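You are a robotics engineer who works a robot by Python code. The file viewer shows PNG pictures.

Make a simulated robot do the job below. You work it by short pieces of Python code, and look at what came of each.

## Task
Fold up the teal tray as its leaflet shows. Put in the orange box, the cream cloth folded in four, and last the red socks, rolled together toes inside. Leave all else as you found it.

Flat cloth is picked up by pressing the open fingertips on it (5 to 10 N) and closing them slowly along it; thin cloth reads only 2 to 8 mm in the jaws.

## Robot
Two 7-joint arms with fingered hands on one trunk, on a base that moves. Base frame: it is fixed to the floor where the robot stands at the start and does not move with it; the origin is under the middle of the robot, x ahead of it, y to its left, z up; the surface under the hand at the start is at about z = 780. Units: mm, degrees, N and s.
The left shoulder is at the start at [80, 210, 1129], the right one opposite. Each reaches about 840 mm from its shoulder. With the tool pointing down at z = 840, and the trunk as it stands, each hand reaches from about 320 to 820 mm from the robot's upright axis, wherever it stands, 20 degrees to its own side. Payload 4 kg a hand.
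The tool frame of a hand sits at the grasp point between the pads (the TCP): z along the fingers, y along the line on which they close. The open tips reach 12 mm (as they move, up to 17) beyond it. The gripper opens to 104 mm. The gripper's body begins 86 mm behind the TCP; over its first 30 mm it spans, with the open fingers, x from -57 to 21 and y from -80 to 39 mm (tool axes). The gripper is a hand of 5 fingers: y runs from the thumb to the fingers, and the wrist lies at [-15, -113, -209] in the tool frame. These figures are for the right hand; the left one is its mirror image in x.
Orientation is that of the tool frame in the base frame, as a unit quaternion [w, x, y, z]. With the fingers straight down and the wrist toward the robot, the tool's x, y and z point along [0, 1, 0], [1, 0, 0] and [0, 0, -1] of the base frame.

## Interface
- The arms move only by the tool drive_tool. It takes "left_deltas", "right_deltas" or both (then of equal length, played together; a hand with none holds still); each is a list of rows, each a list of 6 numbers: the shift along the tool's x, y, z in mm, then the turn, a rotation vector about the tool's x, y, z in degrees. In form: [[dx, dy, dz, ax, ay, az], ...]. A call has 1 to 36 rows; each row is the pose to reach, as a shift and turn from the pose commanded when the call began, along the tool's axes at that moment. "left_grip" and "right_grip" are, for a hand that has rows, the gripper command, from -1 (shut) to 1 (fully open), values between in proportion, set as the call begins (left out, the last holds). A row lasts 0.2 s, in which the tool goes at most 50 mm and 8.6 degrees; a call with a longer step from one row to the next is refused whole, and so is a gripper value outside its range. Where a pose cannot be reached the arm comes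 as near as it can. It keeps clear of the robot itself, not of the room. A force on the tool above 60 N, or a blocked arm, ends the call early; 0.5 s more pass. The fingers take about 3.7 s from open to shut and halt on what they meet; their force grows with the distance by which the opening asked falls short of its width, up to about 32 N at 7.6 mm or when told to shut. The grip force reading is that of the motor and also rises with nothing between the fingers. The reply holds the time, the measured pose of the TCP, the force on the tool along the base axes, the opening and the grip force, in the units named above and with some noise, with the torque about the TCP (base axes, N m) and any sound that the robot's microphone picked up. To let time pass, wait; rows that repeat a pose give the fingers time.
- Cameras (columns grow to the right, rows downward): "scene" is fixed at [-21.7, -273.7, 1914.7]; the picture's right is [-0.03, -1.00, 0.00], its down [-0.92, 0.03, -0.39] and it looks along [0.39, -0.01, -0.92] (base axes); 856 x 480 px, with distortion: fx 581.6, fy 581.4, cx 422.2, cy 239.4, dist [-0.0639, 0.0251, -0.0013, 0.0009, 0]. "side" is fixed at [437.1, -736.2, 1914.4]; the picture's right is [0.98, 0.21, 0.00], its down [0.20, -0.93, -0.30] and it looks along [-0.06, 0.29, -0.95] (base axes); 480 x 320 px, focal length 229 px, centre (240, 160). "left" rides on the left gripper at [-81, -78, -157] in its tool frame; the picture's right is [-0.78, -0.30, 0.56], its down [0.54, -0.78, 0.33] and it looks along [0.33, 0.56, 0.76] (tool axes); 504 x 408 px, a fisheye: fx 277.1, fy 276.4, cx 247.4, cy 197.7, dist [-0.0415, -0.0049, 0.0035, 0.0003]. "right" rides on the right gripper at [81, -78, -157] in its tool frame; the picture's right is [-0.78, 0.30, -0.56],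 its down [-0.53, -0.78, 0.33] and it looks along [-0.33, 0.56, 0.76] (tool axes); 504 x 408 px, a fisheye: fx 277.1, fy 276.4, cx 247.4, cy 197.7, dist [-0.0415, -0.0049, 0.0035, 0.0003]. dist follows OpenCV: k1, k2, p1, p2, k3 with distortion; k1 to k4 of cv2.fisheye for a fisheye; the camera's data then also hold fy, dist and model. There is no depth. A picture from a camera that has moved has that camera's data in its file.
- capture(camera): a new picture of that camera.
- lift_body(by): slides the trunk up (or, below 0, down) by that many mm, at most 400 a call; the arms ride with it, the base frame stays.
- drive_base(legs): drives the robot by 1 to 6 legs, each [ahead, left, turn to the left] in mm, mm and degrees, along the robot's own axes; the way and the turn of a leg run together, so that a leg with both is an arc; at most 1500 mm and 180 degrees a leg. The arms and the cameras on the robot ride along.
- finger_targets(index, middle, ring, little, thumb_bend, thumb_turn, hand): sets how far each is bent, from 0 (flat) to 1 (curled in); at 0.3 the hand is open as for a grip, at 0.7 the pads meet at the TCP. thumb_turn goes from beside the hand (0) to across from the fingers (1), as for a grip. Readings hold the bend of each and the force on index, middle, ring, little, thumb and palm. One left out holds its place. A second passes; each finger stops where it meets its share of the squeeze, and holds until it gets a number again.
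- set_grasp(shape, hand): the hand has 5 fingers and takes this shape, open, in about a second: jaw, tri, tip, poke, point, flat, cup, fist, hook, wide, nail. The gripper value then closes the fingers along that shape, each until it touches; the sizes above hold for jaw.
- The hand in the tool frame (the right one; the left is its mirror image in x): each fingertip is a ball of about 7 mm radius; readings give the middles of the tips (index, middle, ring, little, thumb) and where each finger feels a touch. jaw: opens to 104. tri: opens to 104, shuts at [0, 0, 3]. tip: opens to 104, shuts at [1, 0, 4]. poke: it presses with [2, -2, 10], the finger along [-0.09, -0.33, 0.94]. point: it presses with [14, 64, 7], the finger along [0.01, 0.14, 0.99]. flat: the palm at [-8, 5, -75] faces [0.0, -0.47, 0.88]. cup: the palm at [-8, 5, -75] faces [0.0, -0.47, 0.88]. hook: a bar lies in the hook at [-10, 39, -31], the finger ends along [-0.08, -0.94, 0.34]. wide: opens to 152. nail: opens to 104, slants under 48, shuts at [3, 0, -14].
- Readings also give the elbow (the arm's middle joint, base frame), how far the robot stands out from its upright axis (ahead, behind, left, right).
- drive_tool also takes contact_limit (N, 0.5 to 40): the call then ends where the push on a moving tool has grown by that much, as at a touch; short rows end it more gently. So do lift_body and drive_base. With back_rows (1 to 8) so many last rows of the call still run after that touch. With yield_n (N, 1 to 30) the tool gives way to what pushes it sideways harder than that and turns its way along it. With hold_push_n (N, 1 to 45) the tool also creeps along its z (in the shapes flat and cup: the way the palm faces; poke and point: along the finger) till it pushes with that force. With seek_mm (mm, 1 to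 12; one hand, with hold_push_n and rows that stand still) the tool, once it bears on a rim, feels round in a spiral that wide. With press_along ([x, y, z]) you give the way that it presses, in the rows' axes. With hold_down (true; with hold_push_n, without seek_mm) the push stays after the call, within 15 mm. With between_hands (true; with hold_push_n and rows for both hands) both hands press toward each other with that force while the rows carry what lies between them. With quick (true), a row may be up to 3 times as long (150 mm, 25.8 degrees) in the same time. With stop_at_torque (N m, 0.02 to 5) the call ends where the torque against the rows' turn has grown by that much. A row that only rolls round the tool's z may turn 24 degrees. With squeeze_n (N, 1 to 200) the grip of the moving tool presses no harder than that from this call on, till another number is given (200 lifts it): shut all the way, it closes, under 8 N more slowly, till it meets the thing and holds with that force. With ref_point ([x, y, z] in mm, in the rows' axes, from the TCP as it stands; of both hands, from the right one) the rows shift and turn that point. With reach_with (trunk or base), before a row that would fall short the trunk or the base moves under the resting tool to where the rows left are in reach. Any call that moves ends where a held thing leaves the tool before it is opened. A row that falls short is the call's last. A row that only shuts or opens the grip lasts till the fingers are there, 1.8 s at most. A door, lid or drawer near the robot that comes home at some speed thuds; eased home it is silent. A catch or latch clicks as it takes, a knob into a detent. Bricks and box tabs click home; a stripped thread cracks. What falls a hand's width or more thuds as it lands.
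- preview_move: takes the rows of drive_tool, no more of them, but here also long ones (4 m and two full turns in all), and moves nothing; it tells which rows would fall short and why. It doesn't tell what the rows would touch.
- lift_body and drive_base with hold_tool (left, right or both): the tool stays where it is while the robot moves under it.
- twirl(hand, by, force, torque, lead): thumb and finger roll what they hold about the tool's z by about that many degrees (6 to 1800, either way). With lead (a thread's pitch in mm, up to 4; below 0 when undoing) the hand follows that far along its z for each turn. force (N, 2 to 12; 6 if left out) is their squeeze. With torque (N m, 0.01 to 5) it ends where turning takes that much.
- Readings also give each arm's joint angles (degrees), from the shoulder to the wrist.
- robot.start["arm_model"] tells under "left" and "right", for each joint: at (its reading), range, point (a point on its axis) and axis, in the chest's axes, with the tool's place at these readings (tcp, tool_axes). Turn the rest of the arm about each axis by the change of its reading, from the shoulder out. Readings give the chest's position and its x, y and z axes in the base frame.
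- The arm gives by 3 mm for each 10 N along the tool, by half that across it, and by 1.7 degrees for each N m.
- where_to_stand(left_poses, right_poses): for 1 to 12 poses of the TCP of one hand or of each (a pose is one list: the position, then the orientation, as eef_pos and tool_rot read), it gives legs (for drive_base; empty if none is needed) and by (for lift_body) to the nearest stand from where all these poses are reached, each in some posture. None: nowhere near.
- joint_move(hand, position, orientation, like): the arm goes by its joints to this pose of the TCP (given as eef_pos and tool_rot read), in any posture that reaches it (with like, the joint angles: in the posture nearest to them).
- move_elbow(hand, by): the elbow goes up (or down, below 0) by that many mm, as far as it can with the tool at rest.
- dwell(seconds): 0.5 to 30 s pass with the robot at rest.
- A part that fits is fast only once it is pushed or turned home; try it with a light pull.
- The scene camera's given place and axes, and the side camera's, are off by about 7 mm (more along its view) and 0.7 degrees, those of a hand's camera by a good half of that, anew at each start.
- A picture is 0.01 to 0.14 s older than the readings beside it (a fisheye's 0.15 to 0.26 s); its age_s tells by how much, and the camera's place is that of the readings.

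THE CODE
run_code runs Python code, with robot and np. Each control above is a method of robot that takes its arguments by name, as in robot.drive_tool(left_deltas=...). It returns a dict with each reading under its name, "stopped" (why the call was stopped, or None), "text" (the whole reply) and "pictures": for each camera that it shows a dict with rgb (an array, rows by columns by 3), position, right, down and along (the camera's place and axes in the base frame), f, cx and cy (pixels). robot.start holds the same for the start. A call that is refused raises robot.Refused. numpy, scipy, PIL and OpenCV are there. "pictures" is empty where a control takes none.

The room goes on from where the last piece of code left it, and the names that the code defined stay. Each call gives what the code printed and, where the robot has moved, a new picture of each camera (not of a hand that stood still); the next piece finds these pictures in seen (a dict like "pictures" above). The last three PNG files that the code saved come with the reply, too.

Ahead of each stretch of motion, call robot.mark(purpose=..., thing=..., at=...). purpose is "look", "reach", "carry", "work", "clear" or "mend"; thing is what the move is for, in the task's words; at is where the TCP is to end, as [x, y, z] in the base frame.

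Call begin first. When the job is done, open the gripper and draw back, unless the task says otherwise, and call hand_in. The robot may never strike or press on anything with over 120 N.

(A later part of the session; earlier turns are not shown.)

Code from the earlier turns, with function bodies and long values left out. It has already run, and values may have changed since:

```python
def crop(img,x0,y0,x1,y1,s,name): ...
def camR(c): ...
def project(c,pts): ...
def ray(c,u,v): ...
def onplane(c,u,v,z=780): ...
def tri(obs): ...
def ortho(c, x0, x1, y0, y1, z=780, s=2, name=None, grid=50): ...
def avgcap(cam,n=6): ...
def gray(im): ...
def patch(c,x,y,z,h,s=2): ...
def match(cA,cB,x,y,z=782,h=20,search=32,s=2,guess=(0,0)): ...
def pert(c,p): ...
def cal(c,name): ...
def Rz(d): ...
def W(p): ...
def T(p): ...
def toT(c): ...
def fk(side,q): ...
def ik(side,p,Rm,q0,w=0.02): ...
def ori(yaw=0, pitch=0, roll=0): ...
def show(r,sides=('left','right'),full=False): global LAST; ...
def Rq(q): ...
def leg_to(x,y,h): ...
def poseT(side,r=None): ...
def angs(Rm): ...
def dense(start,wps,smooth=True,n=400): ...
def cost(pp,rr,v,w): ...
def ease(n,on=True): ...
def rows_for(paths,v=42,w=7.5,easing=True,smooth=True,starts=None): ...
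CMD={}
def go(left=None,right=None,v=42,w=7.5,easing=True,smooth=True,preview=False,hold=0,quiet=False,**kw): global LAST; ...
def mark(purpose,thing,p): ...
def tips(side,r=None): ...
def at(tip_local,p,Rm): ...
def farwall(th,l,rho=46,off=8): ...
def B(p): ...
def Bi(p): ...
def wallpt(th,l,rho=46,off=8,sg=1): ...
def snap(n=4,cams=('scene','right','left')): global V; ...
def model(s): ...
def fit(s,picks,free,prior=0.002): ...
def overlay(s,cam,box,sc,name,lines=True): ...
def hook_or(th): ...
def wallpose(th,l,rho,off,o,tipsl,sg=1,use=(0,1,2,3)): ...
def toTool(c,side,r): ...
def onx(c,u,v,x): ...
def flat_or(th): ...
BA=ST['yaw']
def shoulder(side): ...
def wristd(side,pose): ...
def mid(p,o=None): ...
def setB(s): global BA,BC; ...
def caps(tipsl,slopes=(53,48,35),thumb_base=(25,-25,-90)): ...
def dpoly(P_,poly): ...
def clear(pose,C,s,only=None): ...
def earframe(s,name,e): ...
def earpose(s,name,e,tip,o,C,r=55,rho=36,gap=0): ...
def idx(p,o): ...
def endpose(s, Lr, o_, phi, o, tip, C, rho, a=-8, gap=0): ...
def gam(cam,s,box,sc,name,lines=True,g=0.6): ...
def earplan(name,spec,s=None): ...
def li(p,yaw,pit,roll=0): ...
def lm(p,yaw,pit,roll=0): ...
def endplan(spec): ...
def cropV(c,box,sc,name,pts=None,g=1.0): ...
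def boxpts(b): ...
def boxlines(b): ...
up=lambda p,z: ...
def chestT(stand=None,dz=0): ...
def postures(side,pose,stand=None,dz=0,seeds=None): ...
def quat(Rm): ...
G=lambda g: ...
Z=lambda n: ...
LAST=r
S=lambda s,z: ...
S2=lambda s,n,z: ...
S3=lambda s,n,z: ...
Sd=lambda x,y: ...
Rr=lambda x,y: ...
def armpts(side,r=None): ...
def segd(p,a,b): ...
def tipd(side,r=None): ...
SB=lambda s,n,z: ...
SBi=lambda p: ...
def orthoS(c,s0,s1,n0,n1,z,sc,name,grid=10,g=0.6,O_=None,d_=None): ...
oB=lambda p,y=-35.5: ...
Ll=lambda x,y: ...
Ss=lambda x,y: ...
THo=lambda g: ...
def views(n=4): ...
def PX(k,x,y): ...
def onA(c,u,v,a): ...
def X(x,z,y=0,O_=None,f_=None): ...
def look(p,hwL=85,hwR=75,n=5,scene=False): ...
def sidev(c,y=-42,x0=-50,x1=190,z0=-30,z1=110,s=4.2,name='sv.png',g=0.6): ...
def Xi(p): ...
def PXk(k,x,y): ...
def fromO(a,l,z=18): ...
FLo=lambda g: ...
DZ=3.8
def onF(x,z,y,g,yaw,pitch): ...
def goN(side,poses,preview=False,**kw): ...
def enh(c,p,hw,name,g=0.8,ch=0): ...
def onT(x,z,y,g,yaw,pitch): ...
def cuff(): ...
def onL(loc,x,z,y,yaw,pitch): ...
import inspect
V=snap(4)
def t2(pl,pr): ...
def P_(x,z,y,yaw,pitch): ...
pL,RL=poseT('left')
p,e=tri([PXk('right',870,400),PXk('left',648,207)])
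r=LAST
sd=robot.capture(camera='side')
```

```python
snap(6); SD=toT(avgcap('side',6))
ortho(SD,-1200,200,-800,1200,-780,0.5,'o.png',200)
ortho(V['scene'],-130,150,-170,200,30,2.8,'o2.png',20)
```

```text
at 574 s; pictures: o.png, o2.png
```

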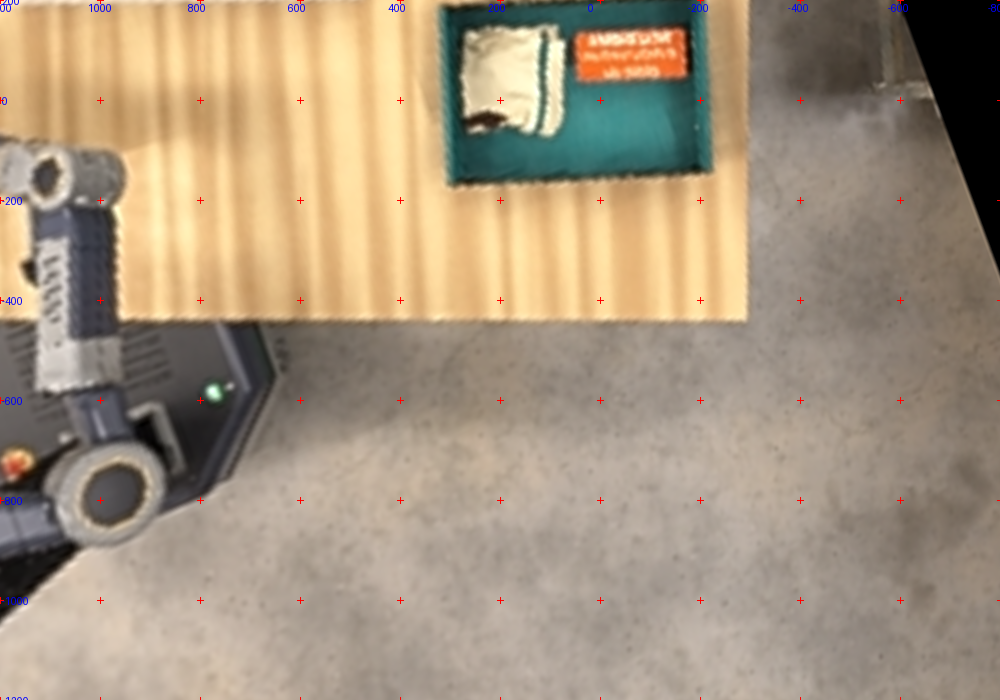

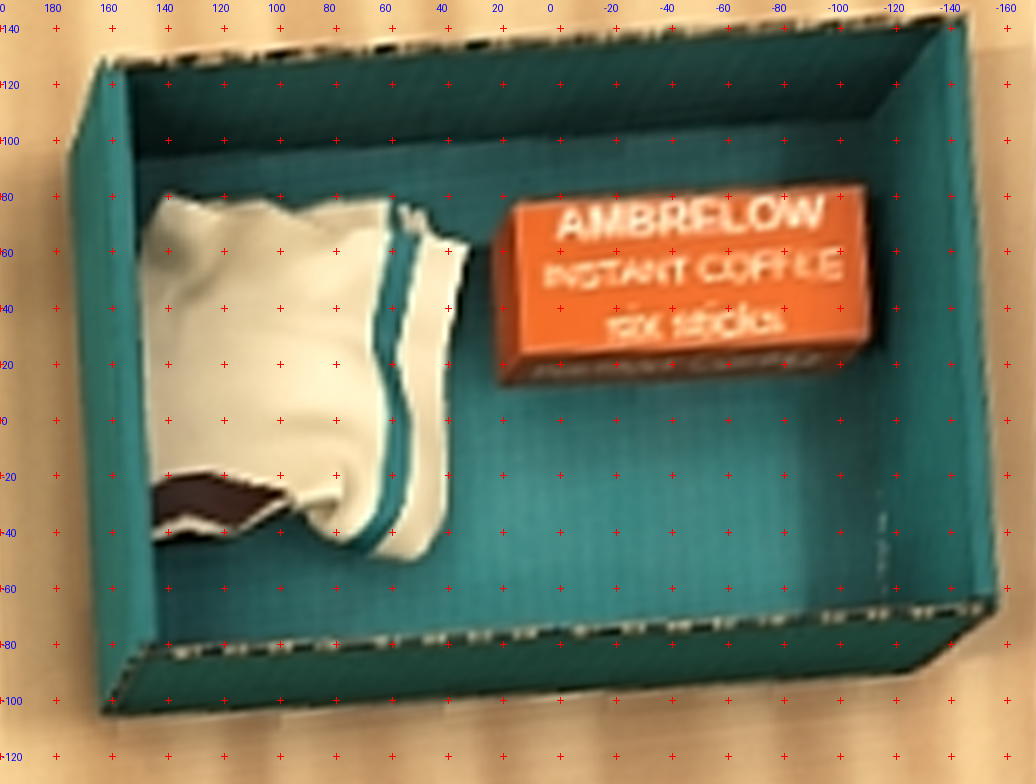

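```python
pR,RR=poseT('right')
tgt=W(np.array([-528.,40,0])); mid=W(np.array([-540.,620,0]))
mark('carry','red socks',(-85,-110,245))
r=go(left=[(np.array([-72.,965,249]),ori(22,-22))],right=[(pR+np.array([-35,-20,125.]),RR)],v=36)
print(tipd('left'))
l1=leg_to(mid[0],mid[1],-23.1)
d=(tgt-mid)@Rz(-23.1); l2=[float(d[0]),float(d[1]),0.]
print(l1,l2)
r=robot.drive_base(legs=[l1,l2]); CMD.clear(); show(r)
print(tipd('left'), r['robot x, y, heading'], T(np.array([*r['robot x, y, heading'][:2],780])))
```

```text
t 575.8 stopped: None
left T [-71.6 962.6 245.1] F [0.2 0.7 0.5] gap 0.0 gf 16.2 ff [0.0, 0.1, 0.1, 0.0, 0.0, 0.0] q [ -60.   65.   37.   80.  -49. -115.    9.]
right T [-110.3  693.8  173. ] F [-1.8  1.6 -3.2] gap 35.2 gf 0.1 ff [0.0, 0.0, 0.0, 0.0, 0.1, 0.1] q [ 107.   88. -114.  102.  156.  -61. -103.]
left joints allow a turn about the tool's z of: [130.0, -70.0]
right joints allow a turn about the tool's z of: [0.0, -130.0]
[24.3 24.1 32.7]
[-31.218667251330114, -244.47858782847788, -35.2] [161.7061560749309, -557.1311507064293, 0.0]
t 581.3 stopped: None
left T [-103.5 -129.4  245. ] F [-2.4 -0.9  0.8] gap 0.0 gf 16.5 ff [0.0, 0.0, 0.1, 0.1, 0.0, 0.0] q [ -60.   65.   37.   80.  -49. -115.    9.]
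right T [-289.5 -327.1  173.7] F [-1.8  0.1 -0.2] gap 35.2 gf 0.0 ff [0.0, 0.0, 0.0, 0.1, 0.0, 0.0] q [ 107.   88. -114.  103.  156.  -61. -102.]
[24.3 25.8 34.7] [-108.1, -594.8, -23.1] [-527.37955038   44.13184605    0.        ]
at 581 s; pictures: scene, right, left, side
```

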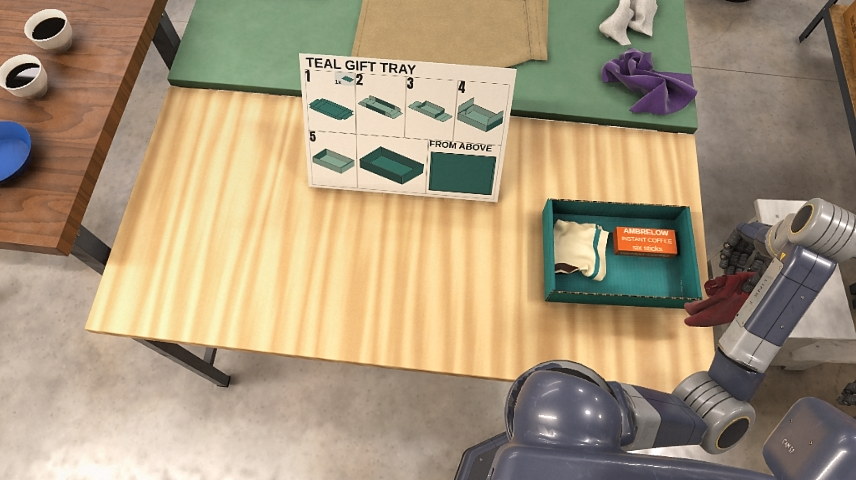

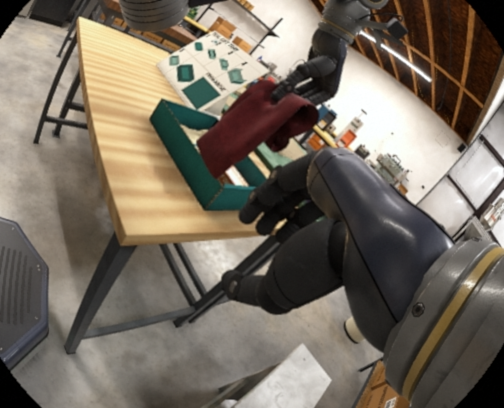

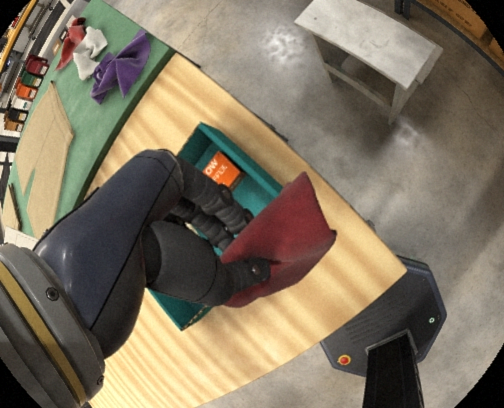

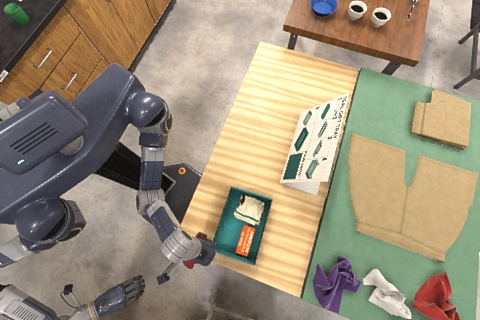

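```python
snap(5)
rim=[B(p) for p in ((-100,-140,63),(100,-140,63),(100,140,63),(-100,140,63),(-100,-140,63))]
flo=[B(p) for p in ((-100,-140,0),(100,-140,0),(100,140,0),(-100,140,0),(-100,-140,0))]
bx=[B(p) for p in ((9,-128,27),(63,-128,27),(63,-4,27),(9,-4,27),(9,-128,27))]
cropV(V['left'],(110,90,370,350),3.6,'l.png',[rim,flo,bx],0.7)
cropV(V['right'],(120,50,350,240),4.2,'r.png',[rim,flo,bx],0.7)
def PB(a,l,z,yaw,pitch): 
    p=B((a,l,0)); return (np.array([p[0],p[1],z+DZ]),ori(yaw+BA,pitch))
over=[PB(-50,-95,245,-8,-23),PB(6,-63,215,-4,-25),PB(10,-63,152,-4,-25)]
down=[PB(-15,-63,122,-4,-26),PB(-50,-63,94,-4,-29),PB(-70,-63,76,-3,-32)]
lay=[PB(-52,-63,70,-2,-37),PB(-34,-63,62,0,-42),PB(-20,-63,55,0,-44)]
go(left=over+down+lay,preview=True)
```

```text
12 rows; every row is in reach
left fingertips at the last pose, as now bent (base frame): [[398.0, -768.0, 831.0], [397.0, -748.0, 832.0], [398.0, -733.0, 838.0], [410.0, -718.0, 846.0], [382.0, -761.0, 847.0]]
at 582 s; pictures: scene, side, l.png, r.png
```

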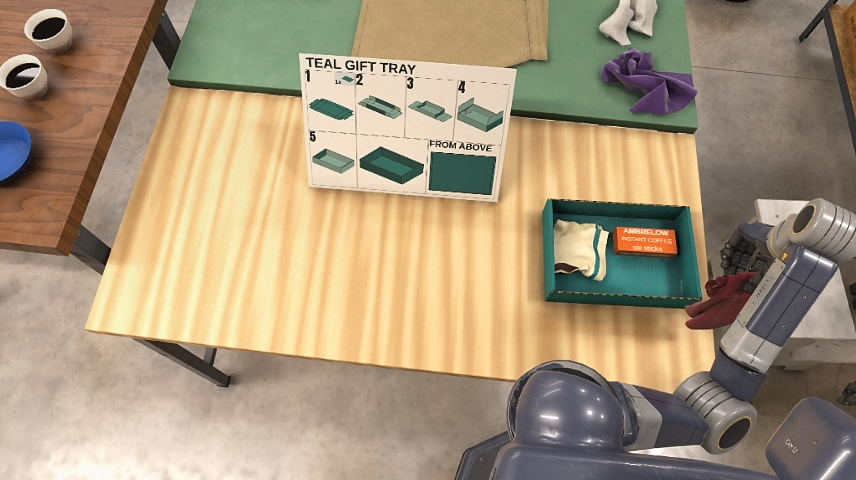

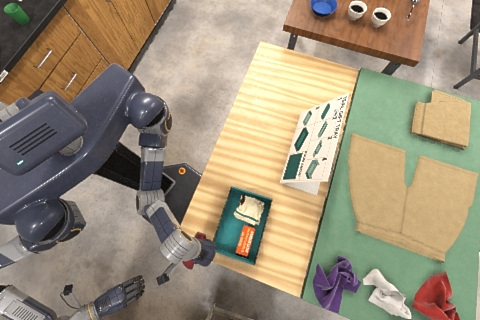

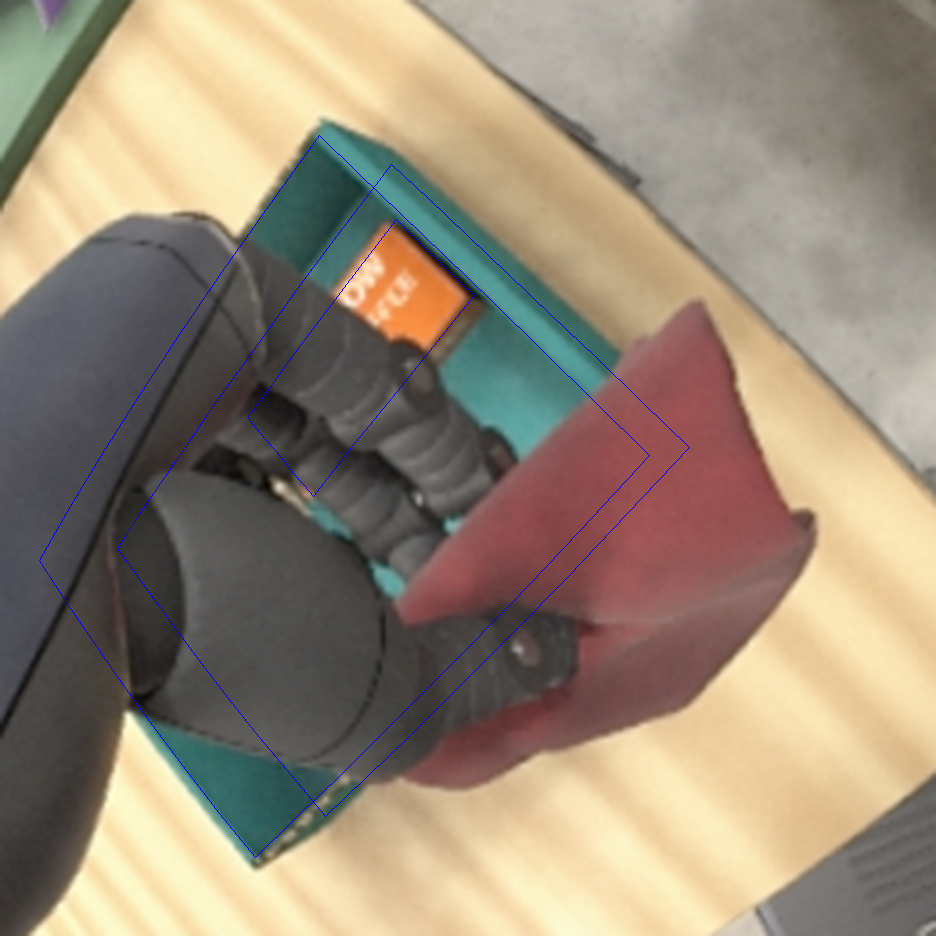

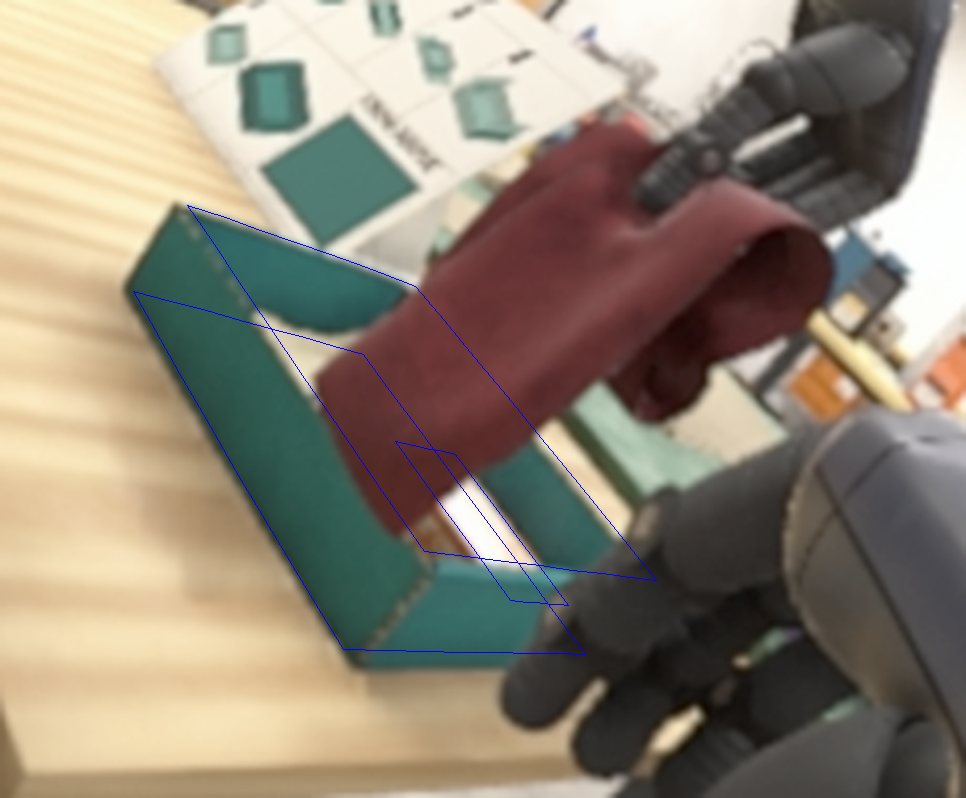

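```python
over=[PB(-45,-92,246,-8,-23),PB(4,-64,215,-4,-25),PB(9,-63,156,-4,-25)]
mark('carry','red socks',over[-1][0])
r=go(left=over,v=26)
print(tipd('left'))
look(B((-25,-63,70)),hwL=130,hwR=70,n=5,scene=True)
```

```text
t 584.1 stopped: None
left T [ 24.  -47.7 158.8] F [-0.1  0.3  3.9] gap 0.0 gf 16.1 ff [0.0, 0.0, 0.1, 0.0, 0.0, 0.1] q [-46.  69.  61.  67. -59. -94.   2.]
left joints allow a turn about the tool's z of: [110.0, -70.0]
[24.3 25.8 34.7]
at 585 s; pictures: scene, left, side, l.png, r.png, s.png
```

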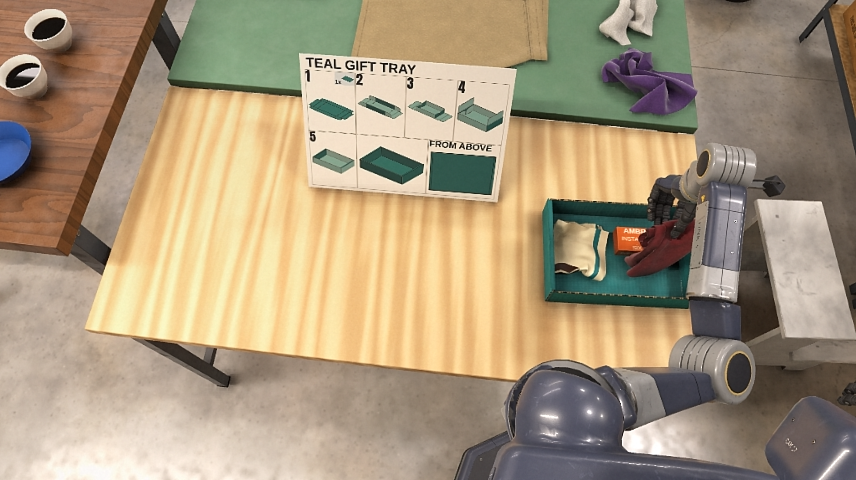

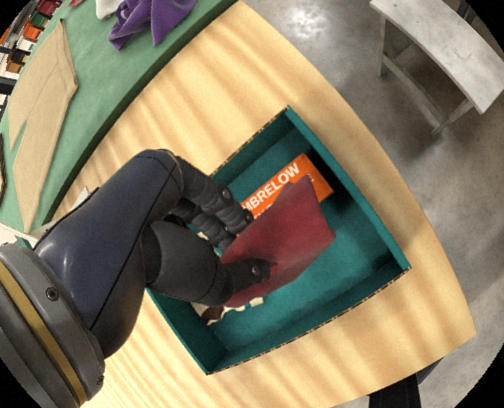

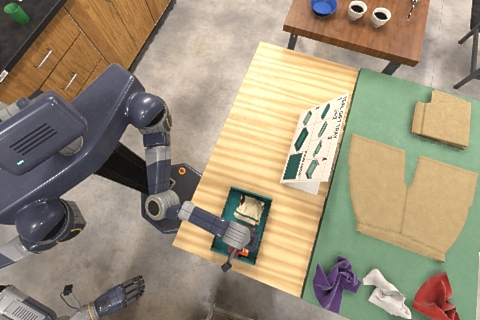

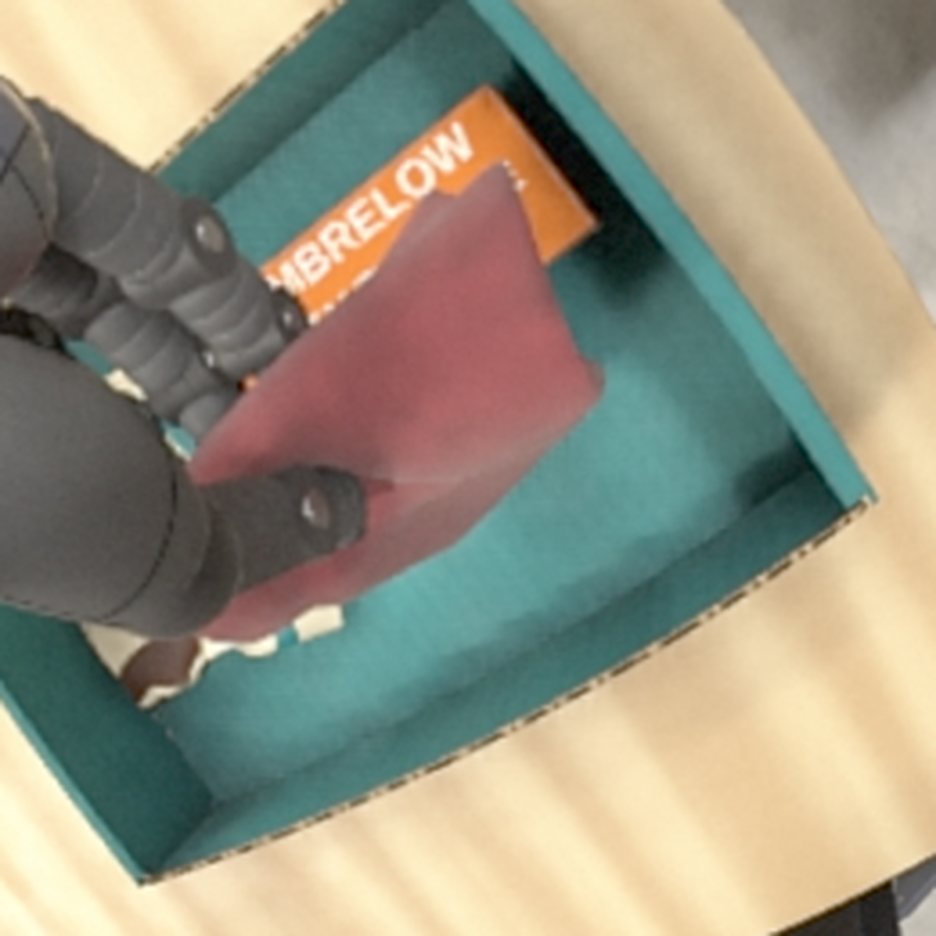

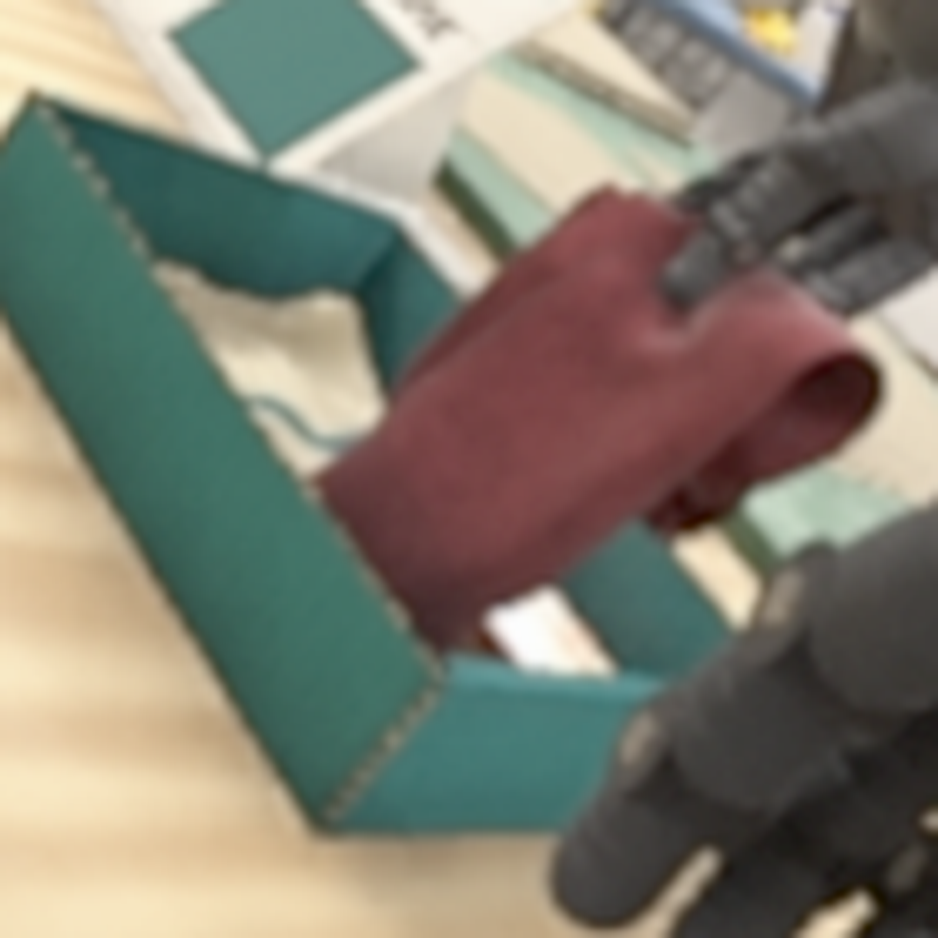

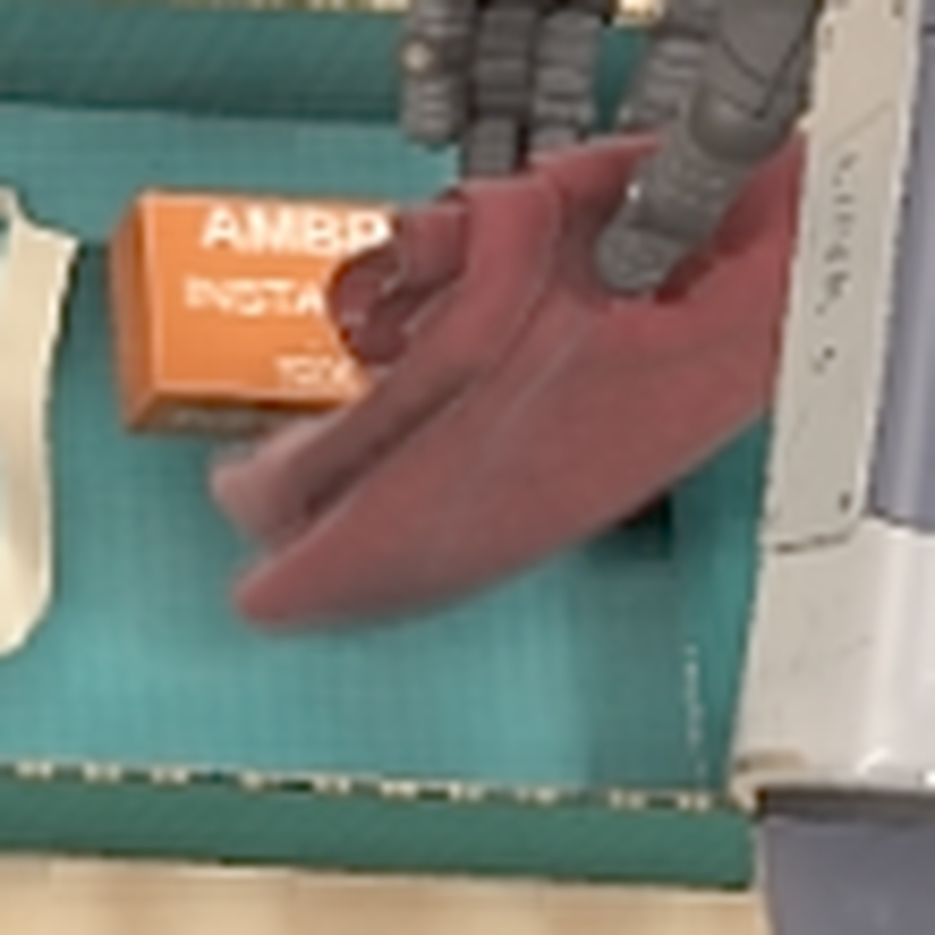

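```python
def PB(a,l,z,yaw,pitch): 
    p=B((a,l,0)); return (np.array([p[0],p[1],z+1.0]),ori(yaw+BA,pitch))
dn=[PB(-8,-63,156,-6,3),PB(-20,-63,140,-6,6),PB(-44,-63,114,-6,2)]
mark('carry','red socks',dn[-1][0])
r=go(left=dn,v=14,w=6)
print(tipd('left'))
look(B((-45,-63,50)),hwL=130,hwR=70,n=5,scene=True)
```

```text
t 587.7 stopped: None
left T [-28.9 -49.4 114.6] F [ 0.7 -0.9  2.4] gap 0.0 gf 16.1 ff [0.0, 0.0, 0.1, 0.0, 0.1, 0.1] q [-76.  44.  67.  98. -49. -73.   9.]
left joints allow a turn about the tool's z of: [220.0, -150.0]
[22.5 24.  33.9]
at 588 s; pictures: scene, left, side, l.png, r.png, s.png
```

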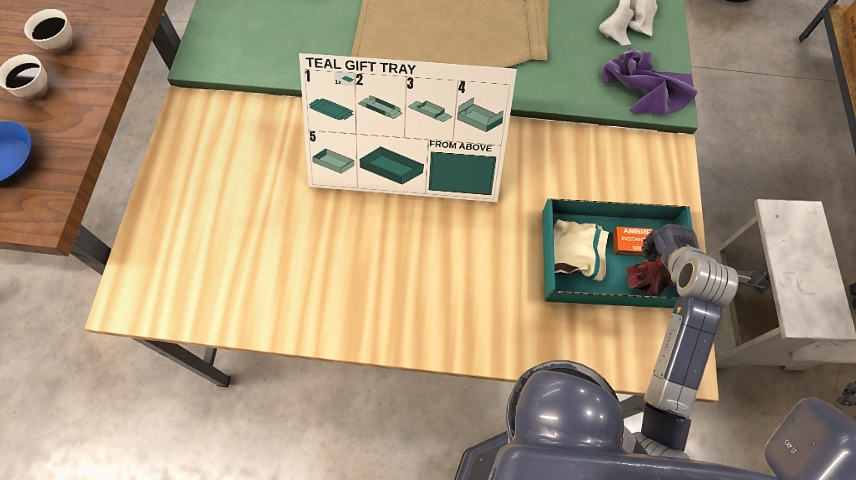

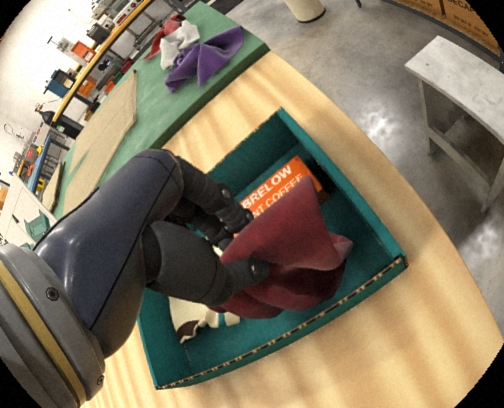

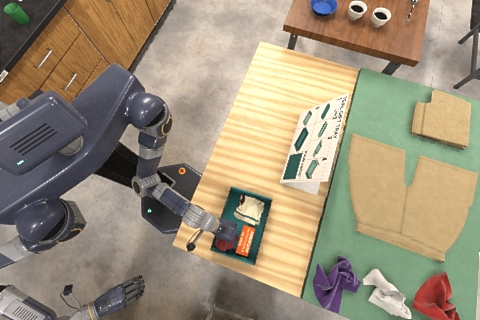

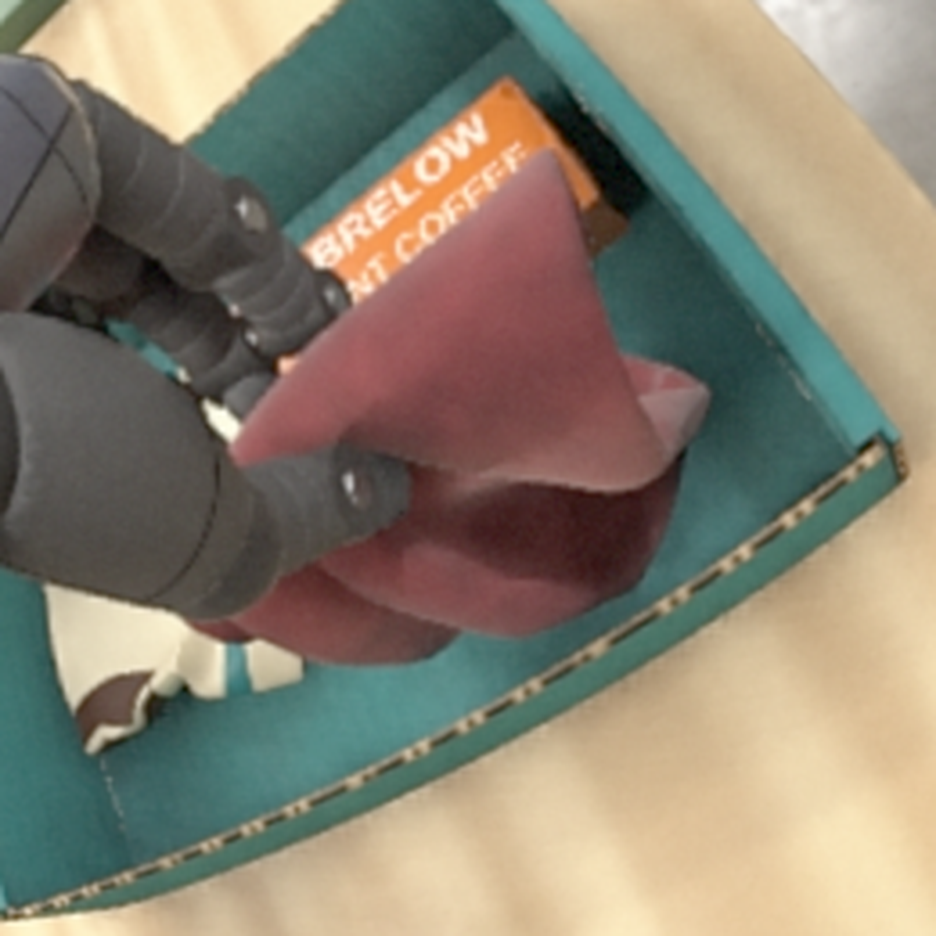

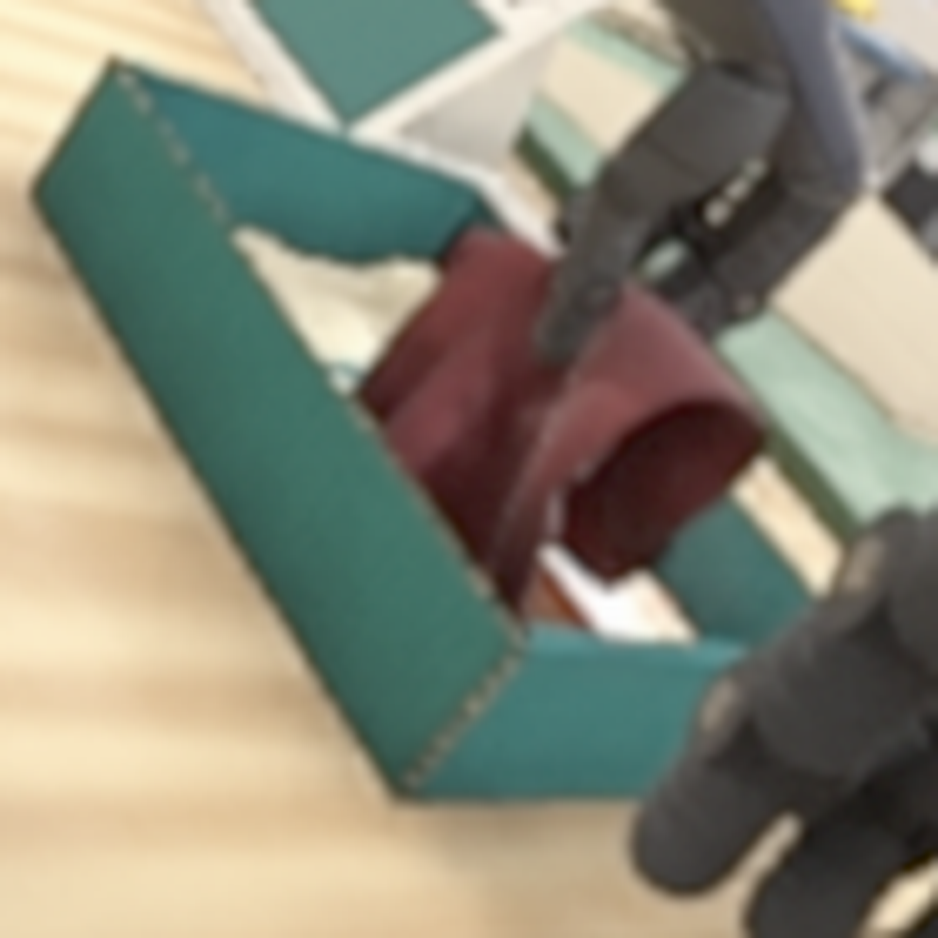

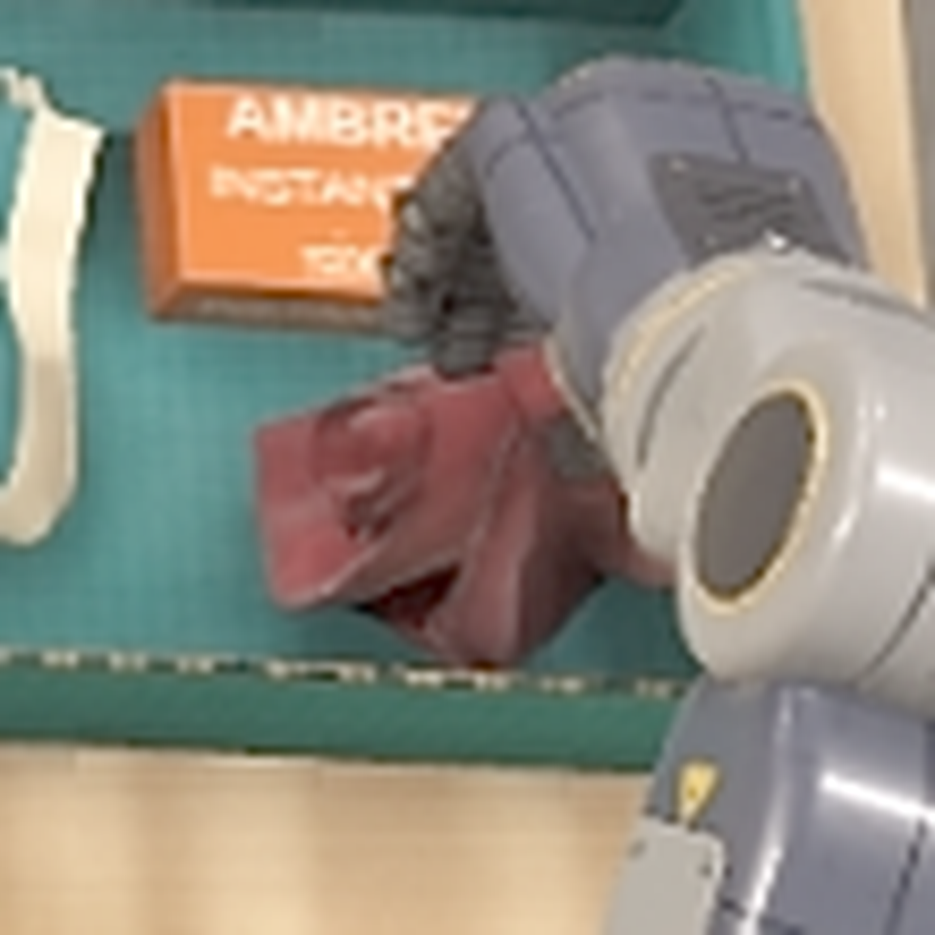

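```python
dn=[PB(-58,-63,96,-5,-13),PB(-67,-63,77,-4,-29)]
mark('carry','red socks',dn[-1][0])
r=go(left=dn,v=14,w=6)
print(tipd('left')); print(np.round([Bi(p) for p in tips('left')]))
look(B((-60,-63,40)),hwL=130,hwR=70,n=5,scene=True)
```

```text
t 589.6 stopped: None
left T [-51.5 -50.1  78.3] F [-3.2 -1.7  5. ] gap 0.0 gf 16.0 ff [0.1, 0.0, 0.1, 0.1, 0.1, 0.0] q [-59.  58.  69.  78. -54. -92.   4.]
left joints allow a turn about the tool's z of: [130.0, -80.0]
[23.3 24.8 33.8]
[[-63. -70.  67.]
 [-64. -52.  70.]
 [-65. -37.  75.]
 [-57. -22.  85.]
 [-82. -66.  80.]]
at 590 s; pictures: scene, left, side, l.png, r.png, s.png
```

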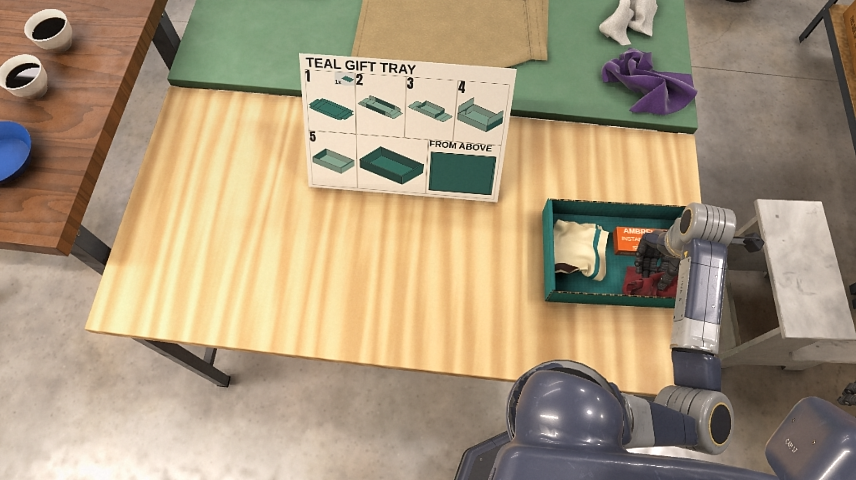

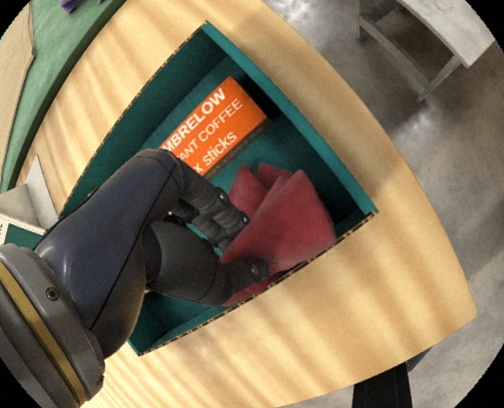

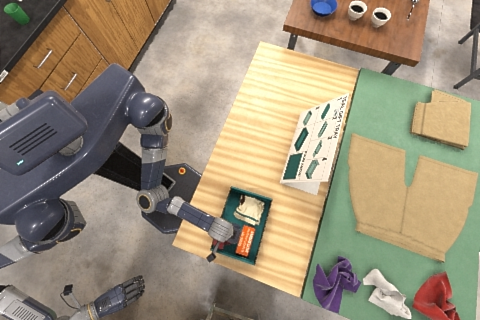

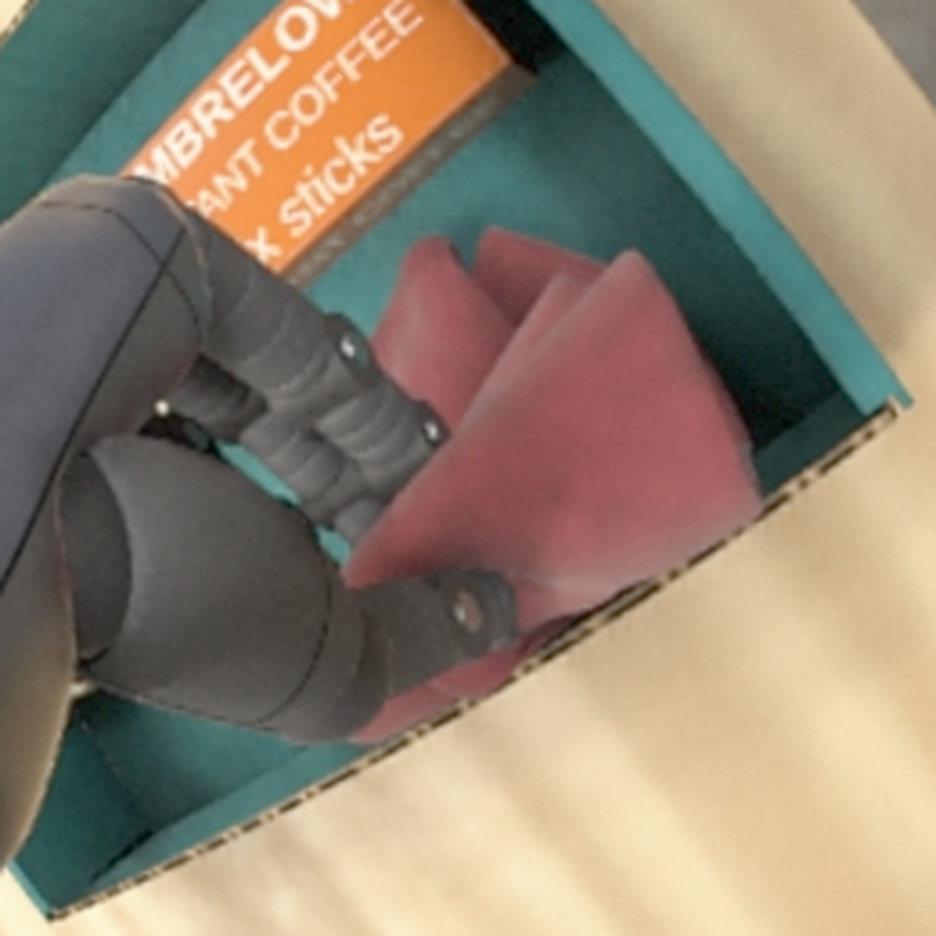

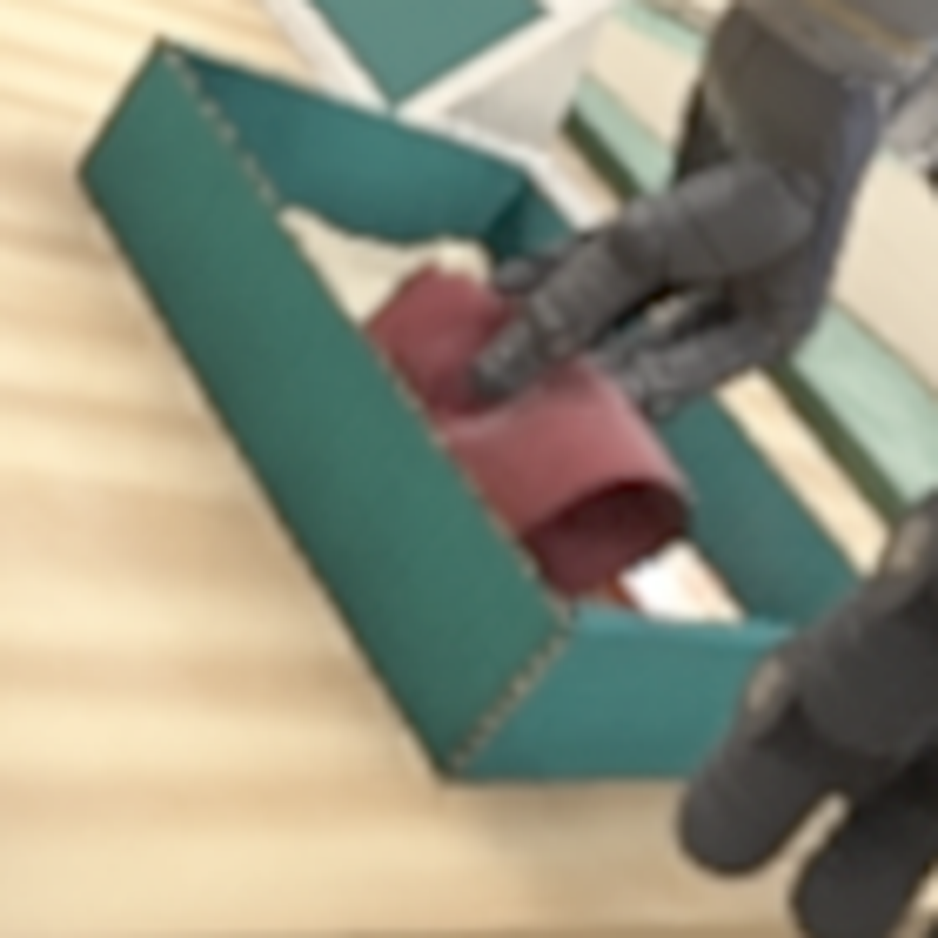

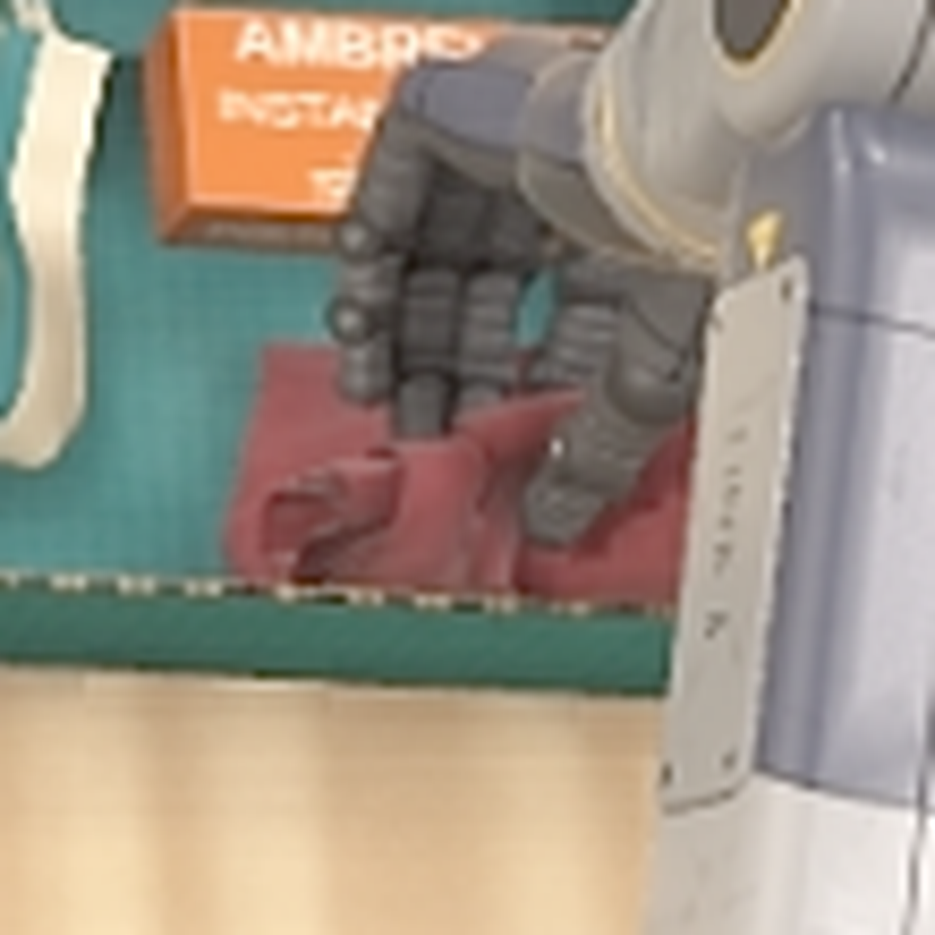

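```python
lay=[PB(-60,-63,69,-3,-34),PB(-44,-63,63,-2,-41),PB(-28,-63,55,-1,-46)]
mark('carry','red socks',lay[-1][0])
r=go(left=lay,v=12,w=5)
print(tipd('left')); print(np.round([Bi(p) for p in tips('left')]))
look(B((-45,-63,35)),hwL=130,hwR=70,n=5,scene=True)
```

```text
t 591.3 stopped: None
left T [-12.8 -48.3  55.9] F [-1.3 -1.3  5.6] gap 0.0 gf 15.8 ff [0.0, 0.0, 0.1, 0.0, 0.0, 0.0] q [-37.  66.  69.  46. -57. -96.  10.]
left joints allow a turn about the tool's z of: [80.0, -40.0]
[22.6 24.4 33.1]
[[-27. -68.  45.]
 [-29. -52.  46.]
 [-28. -37.  53.]
 [-18. -21.  60.]
 [-42. -66.  61.]]
at 592 s; pictures: scene, left, side, l.png, r.png, s.png
```

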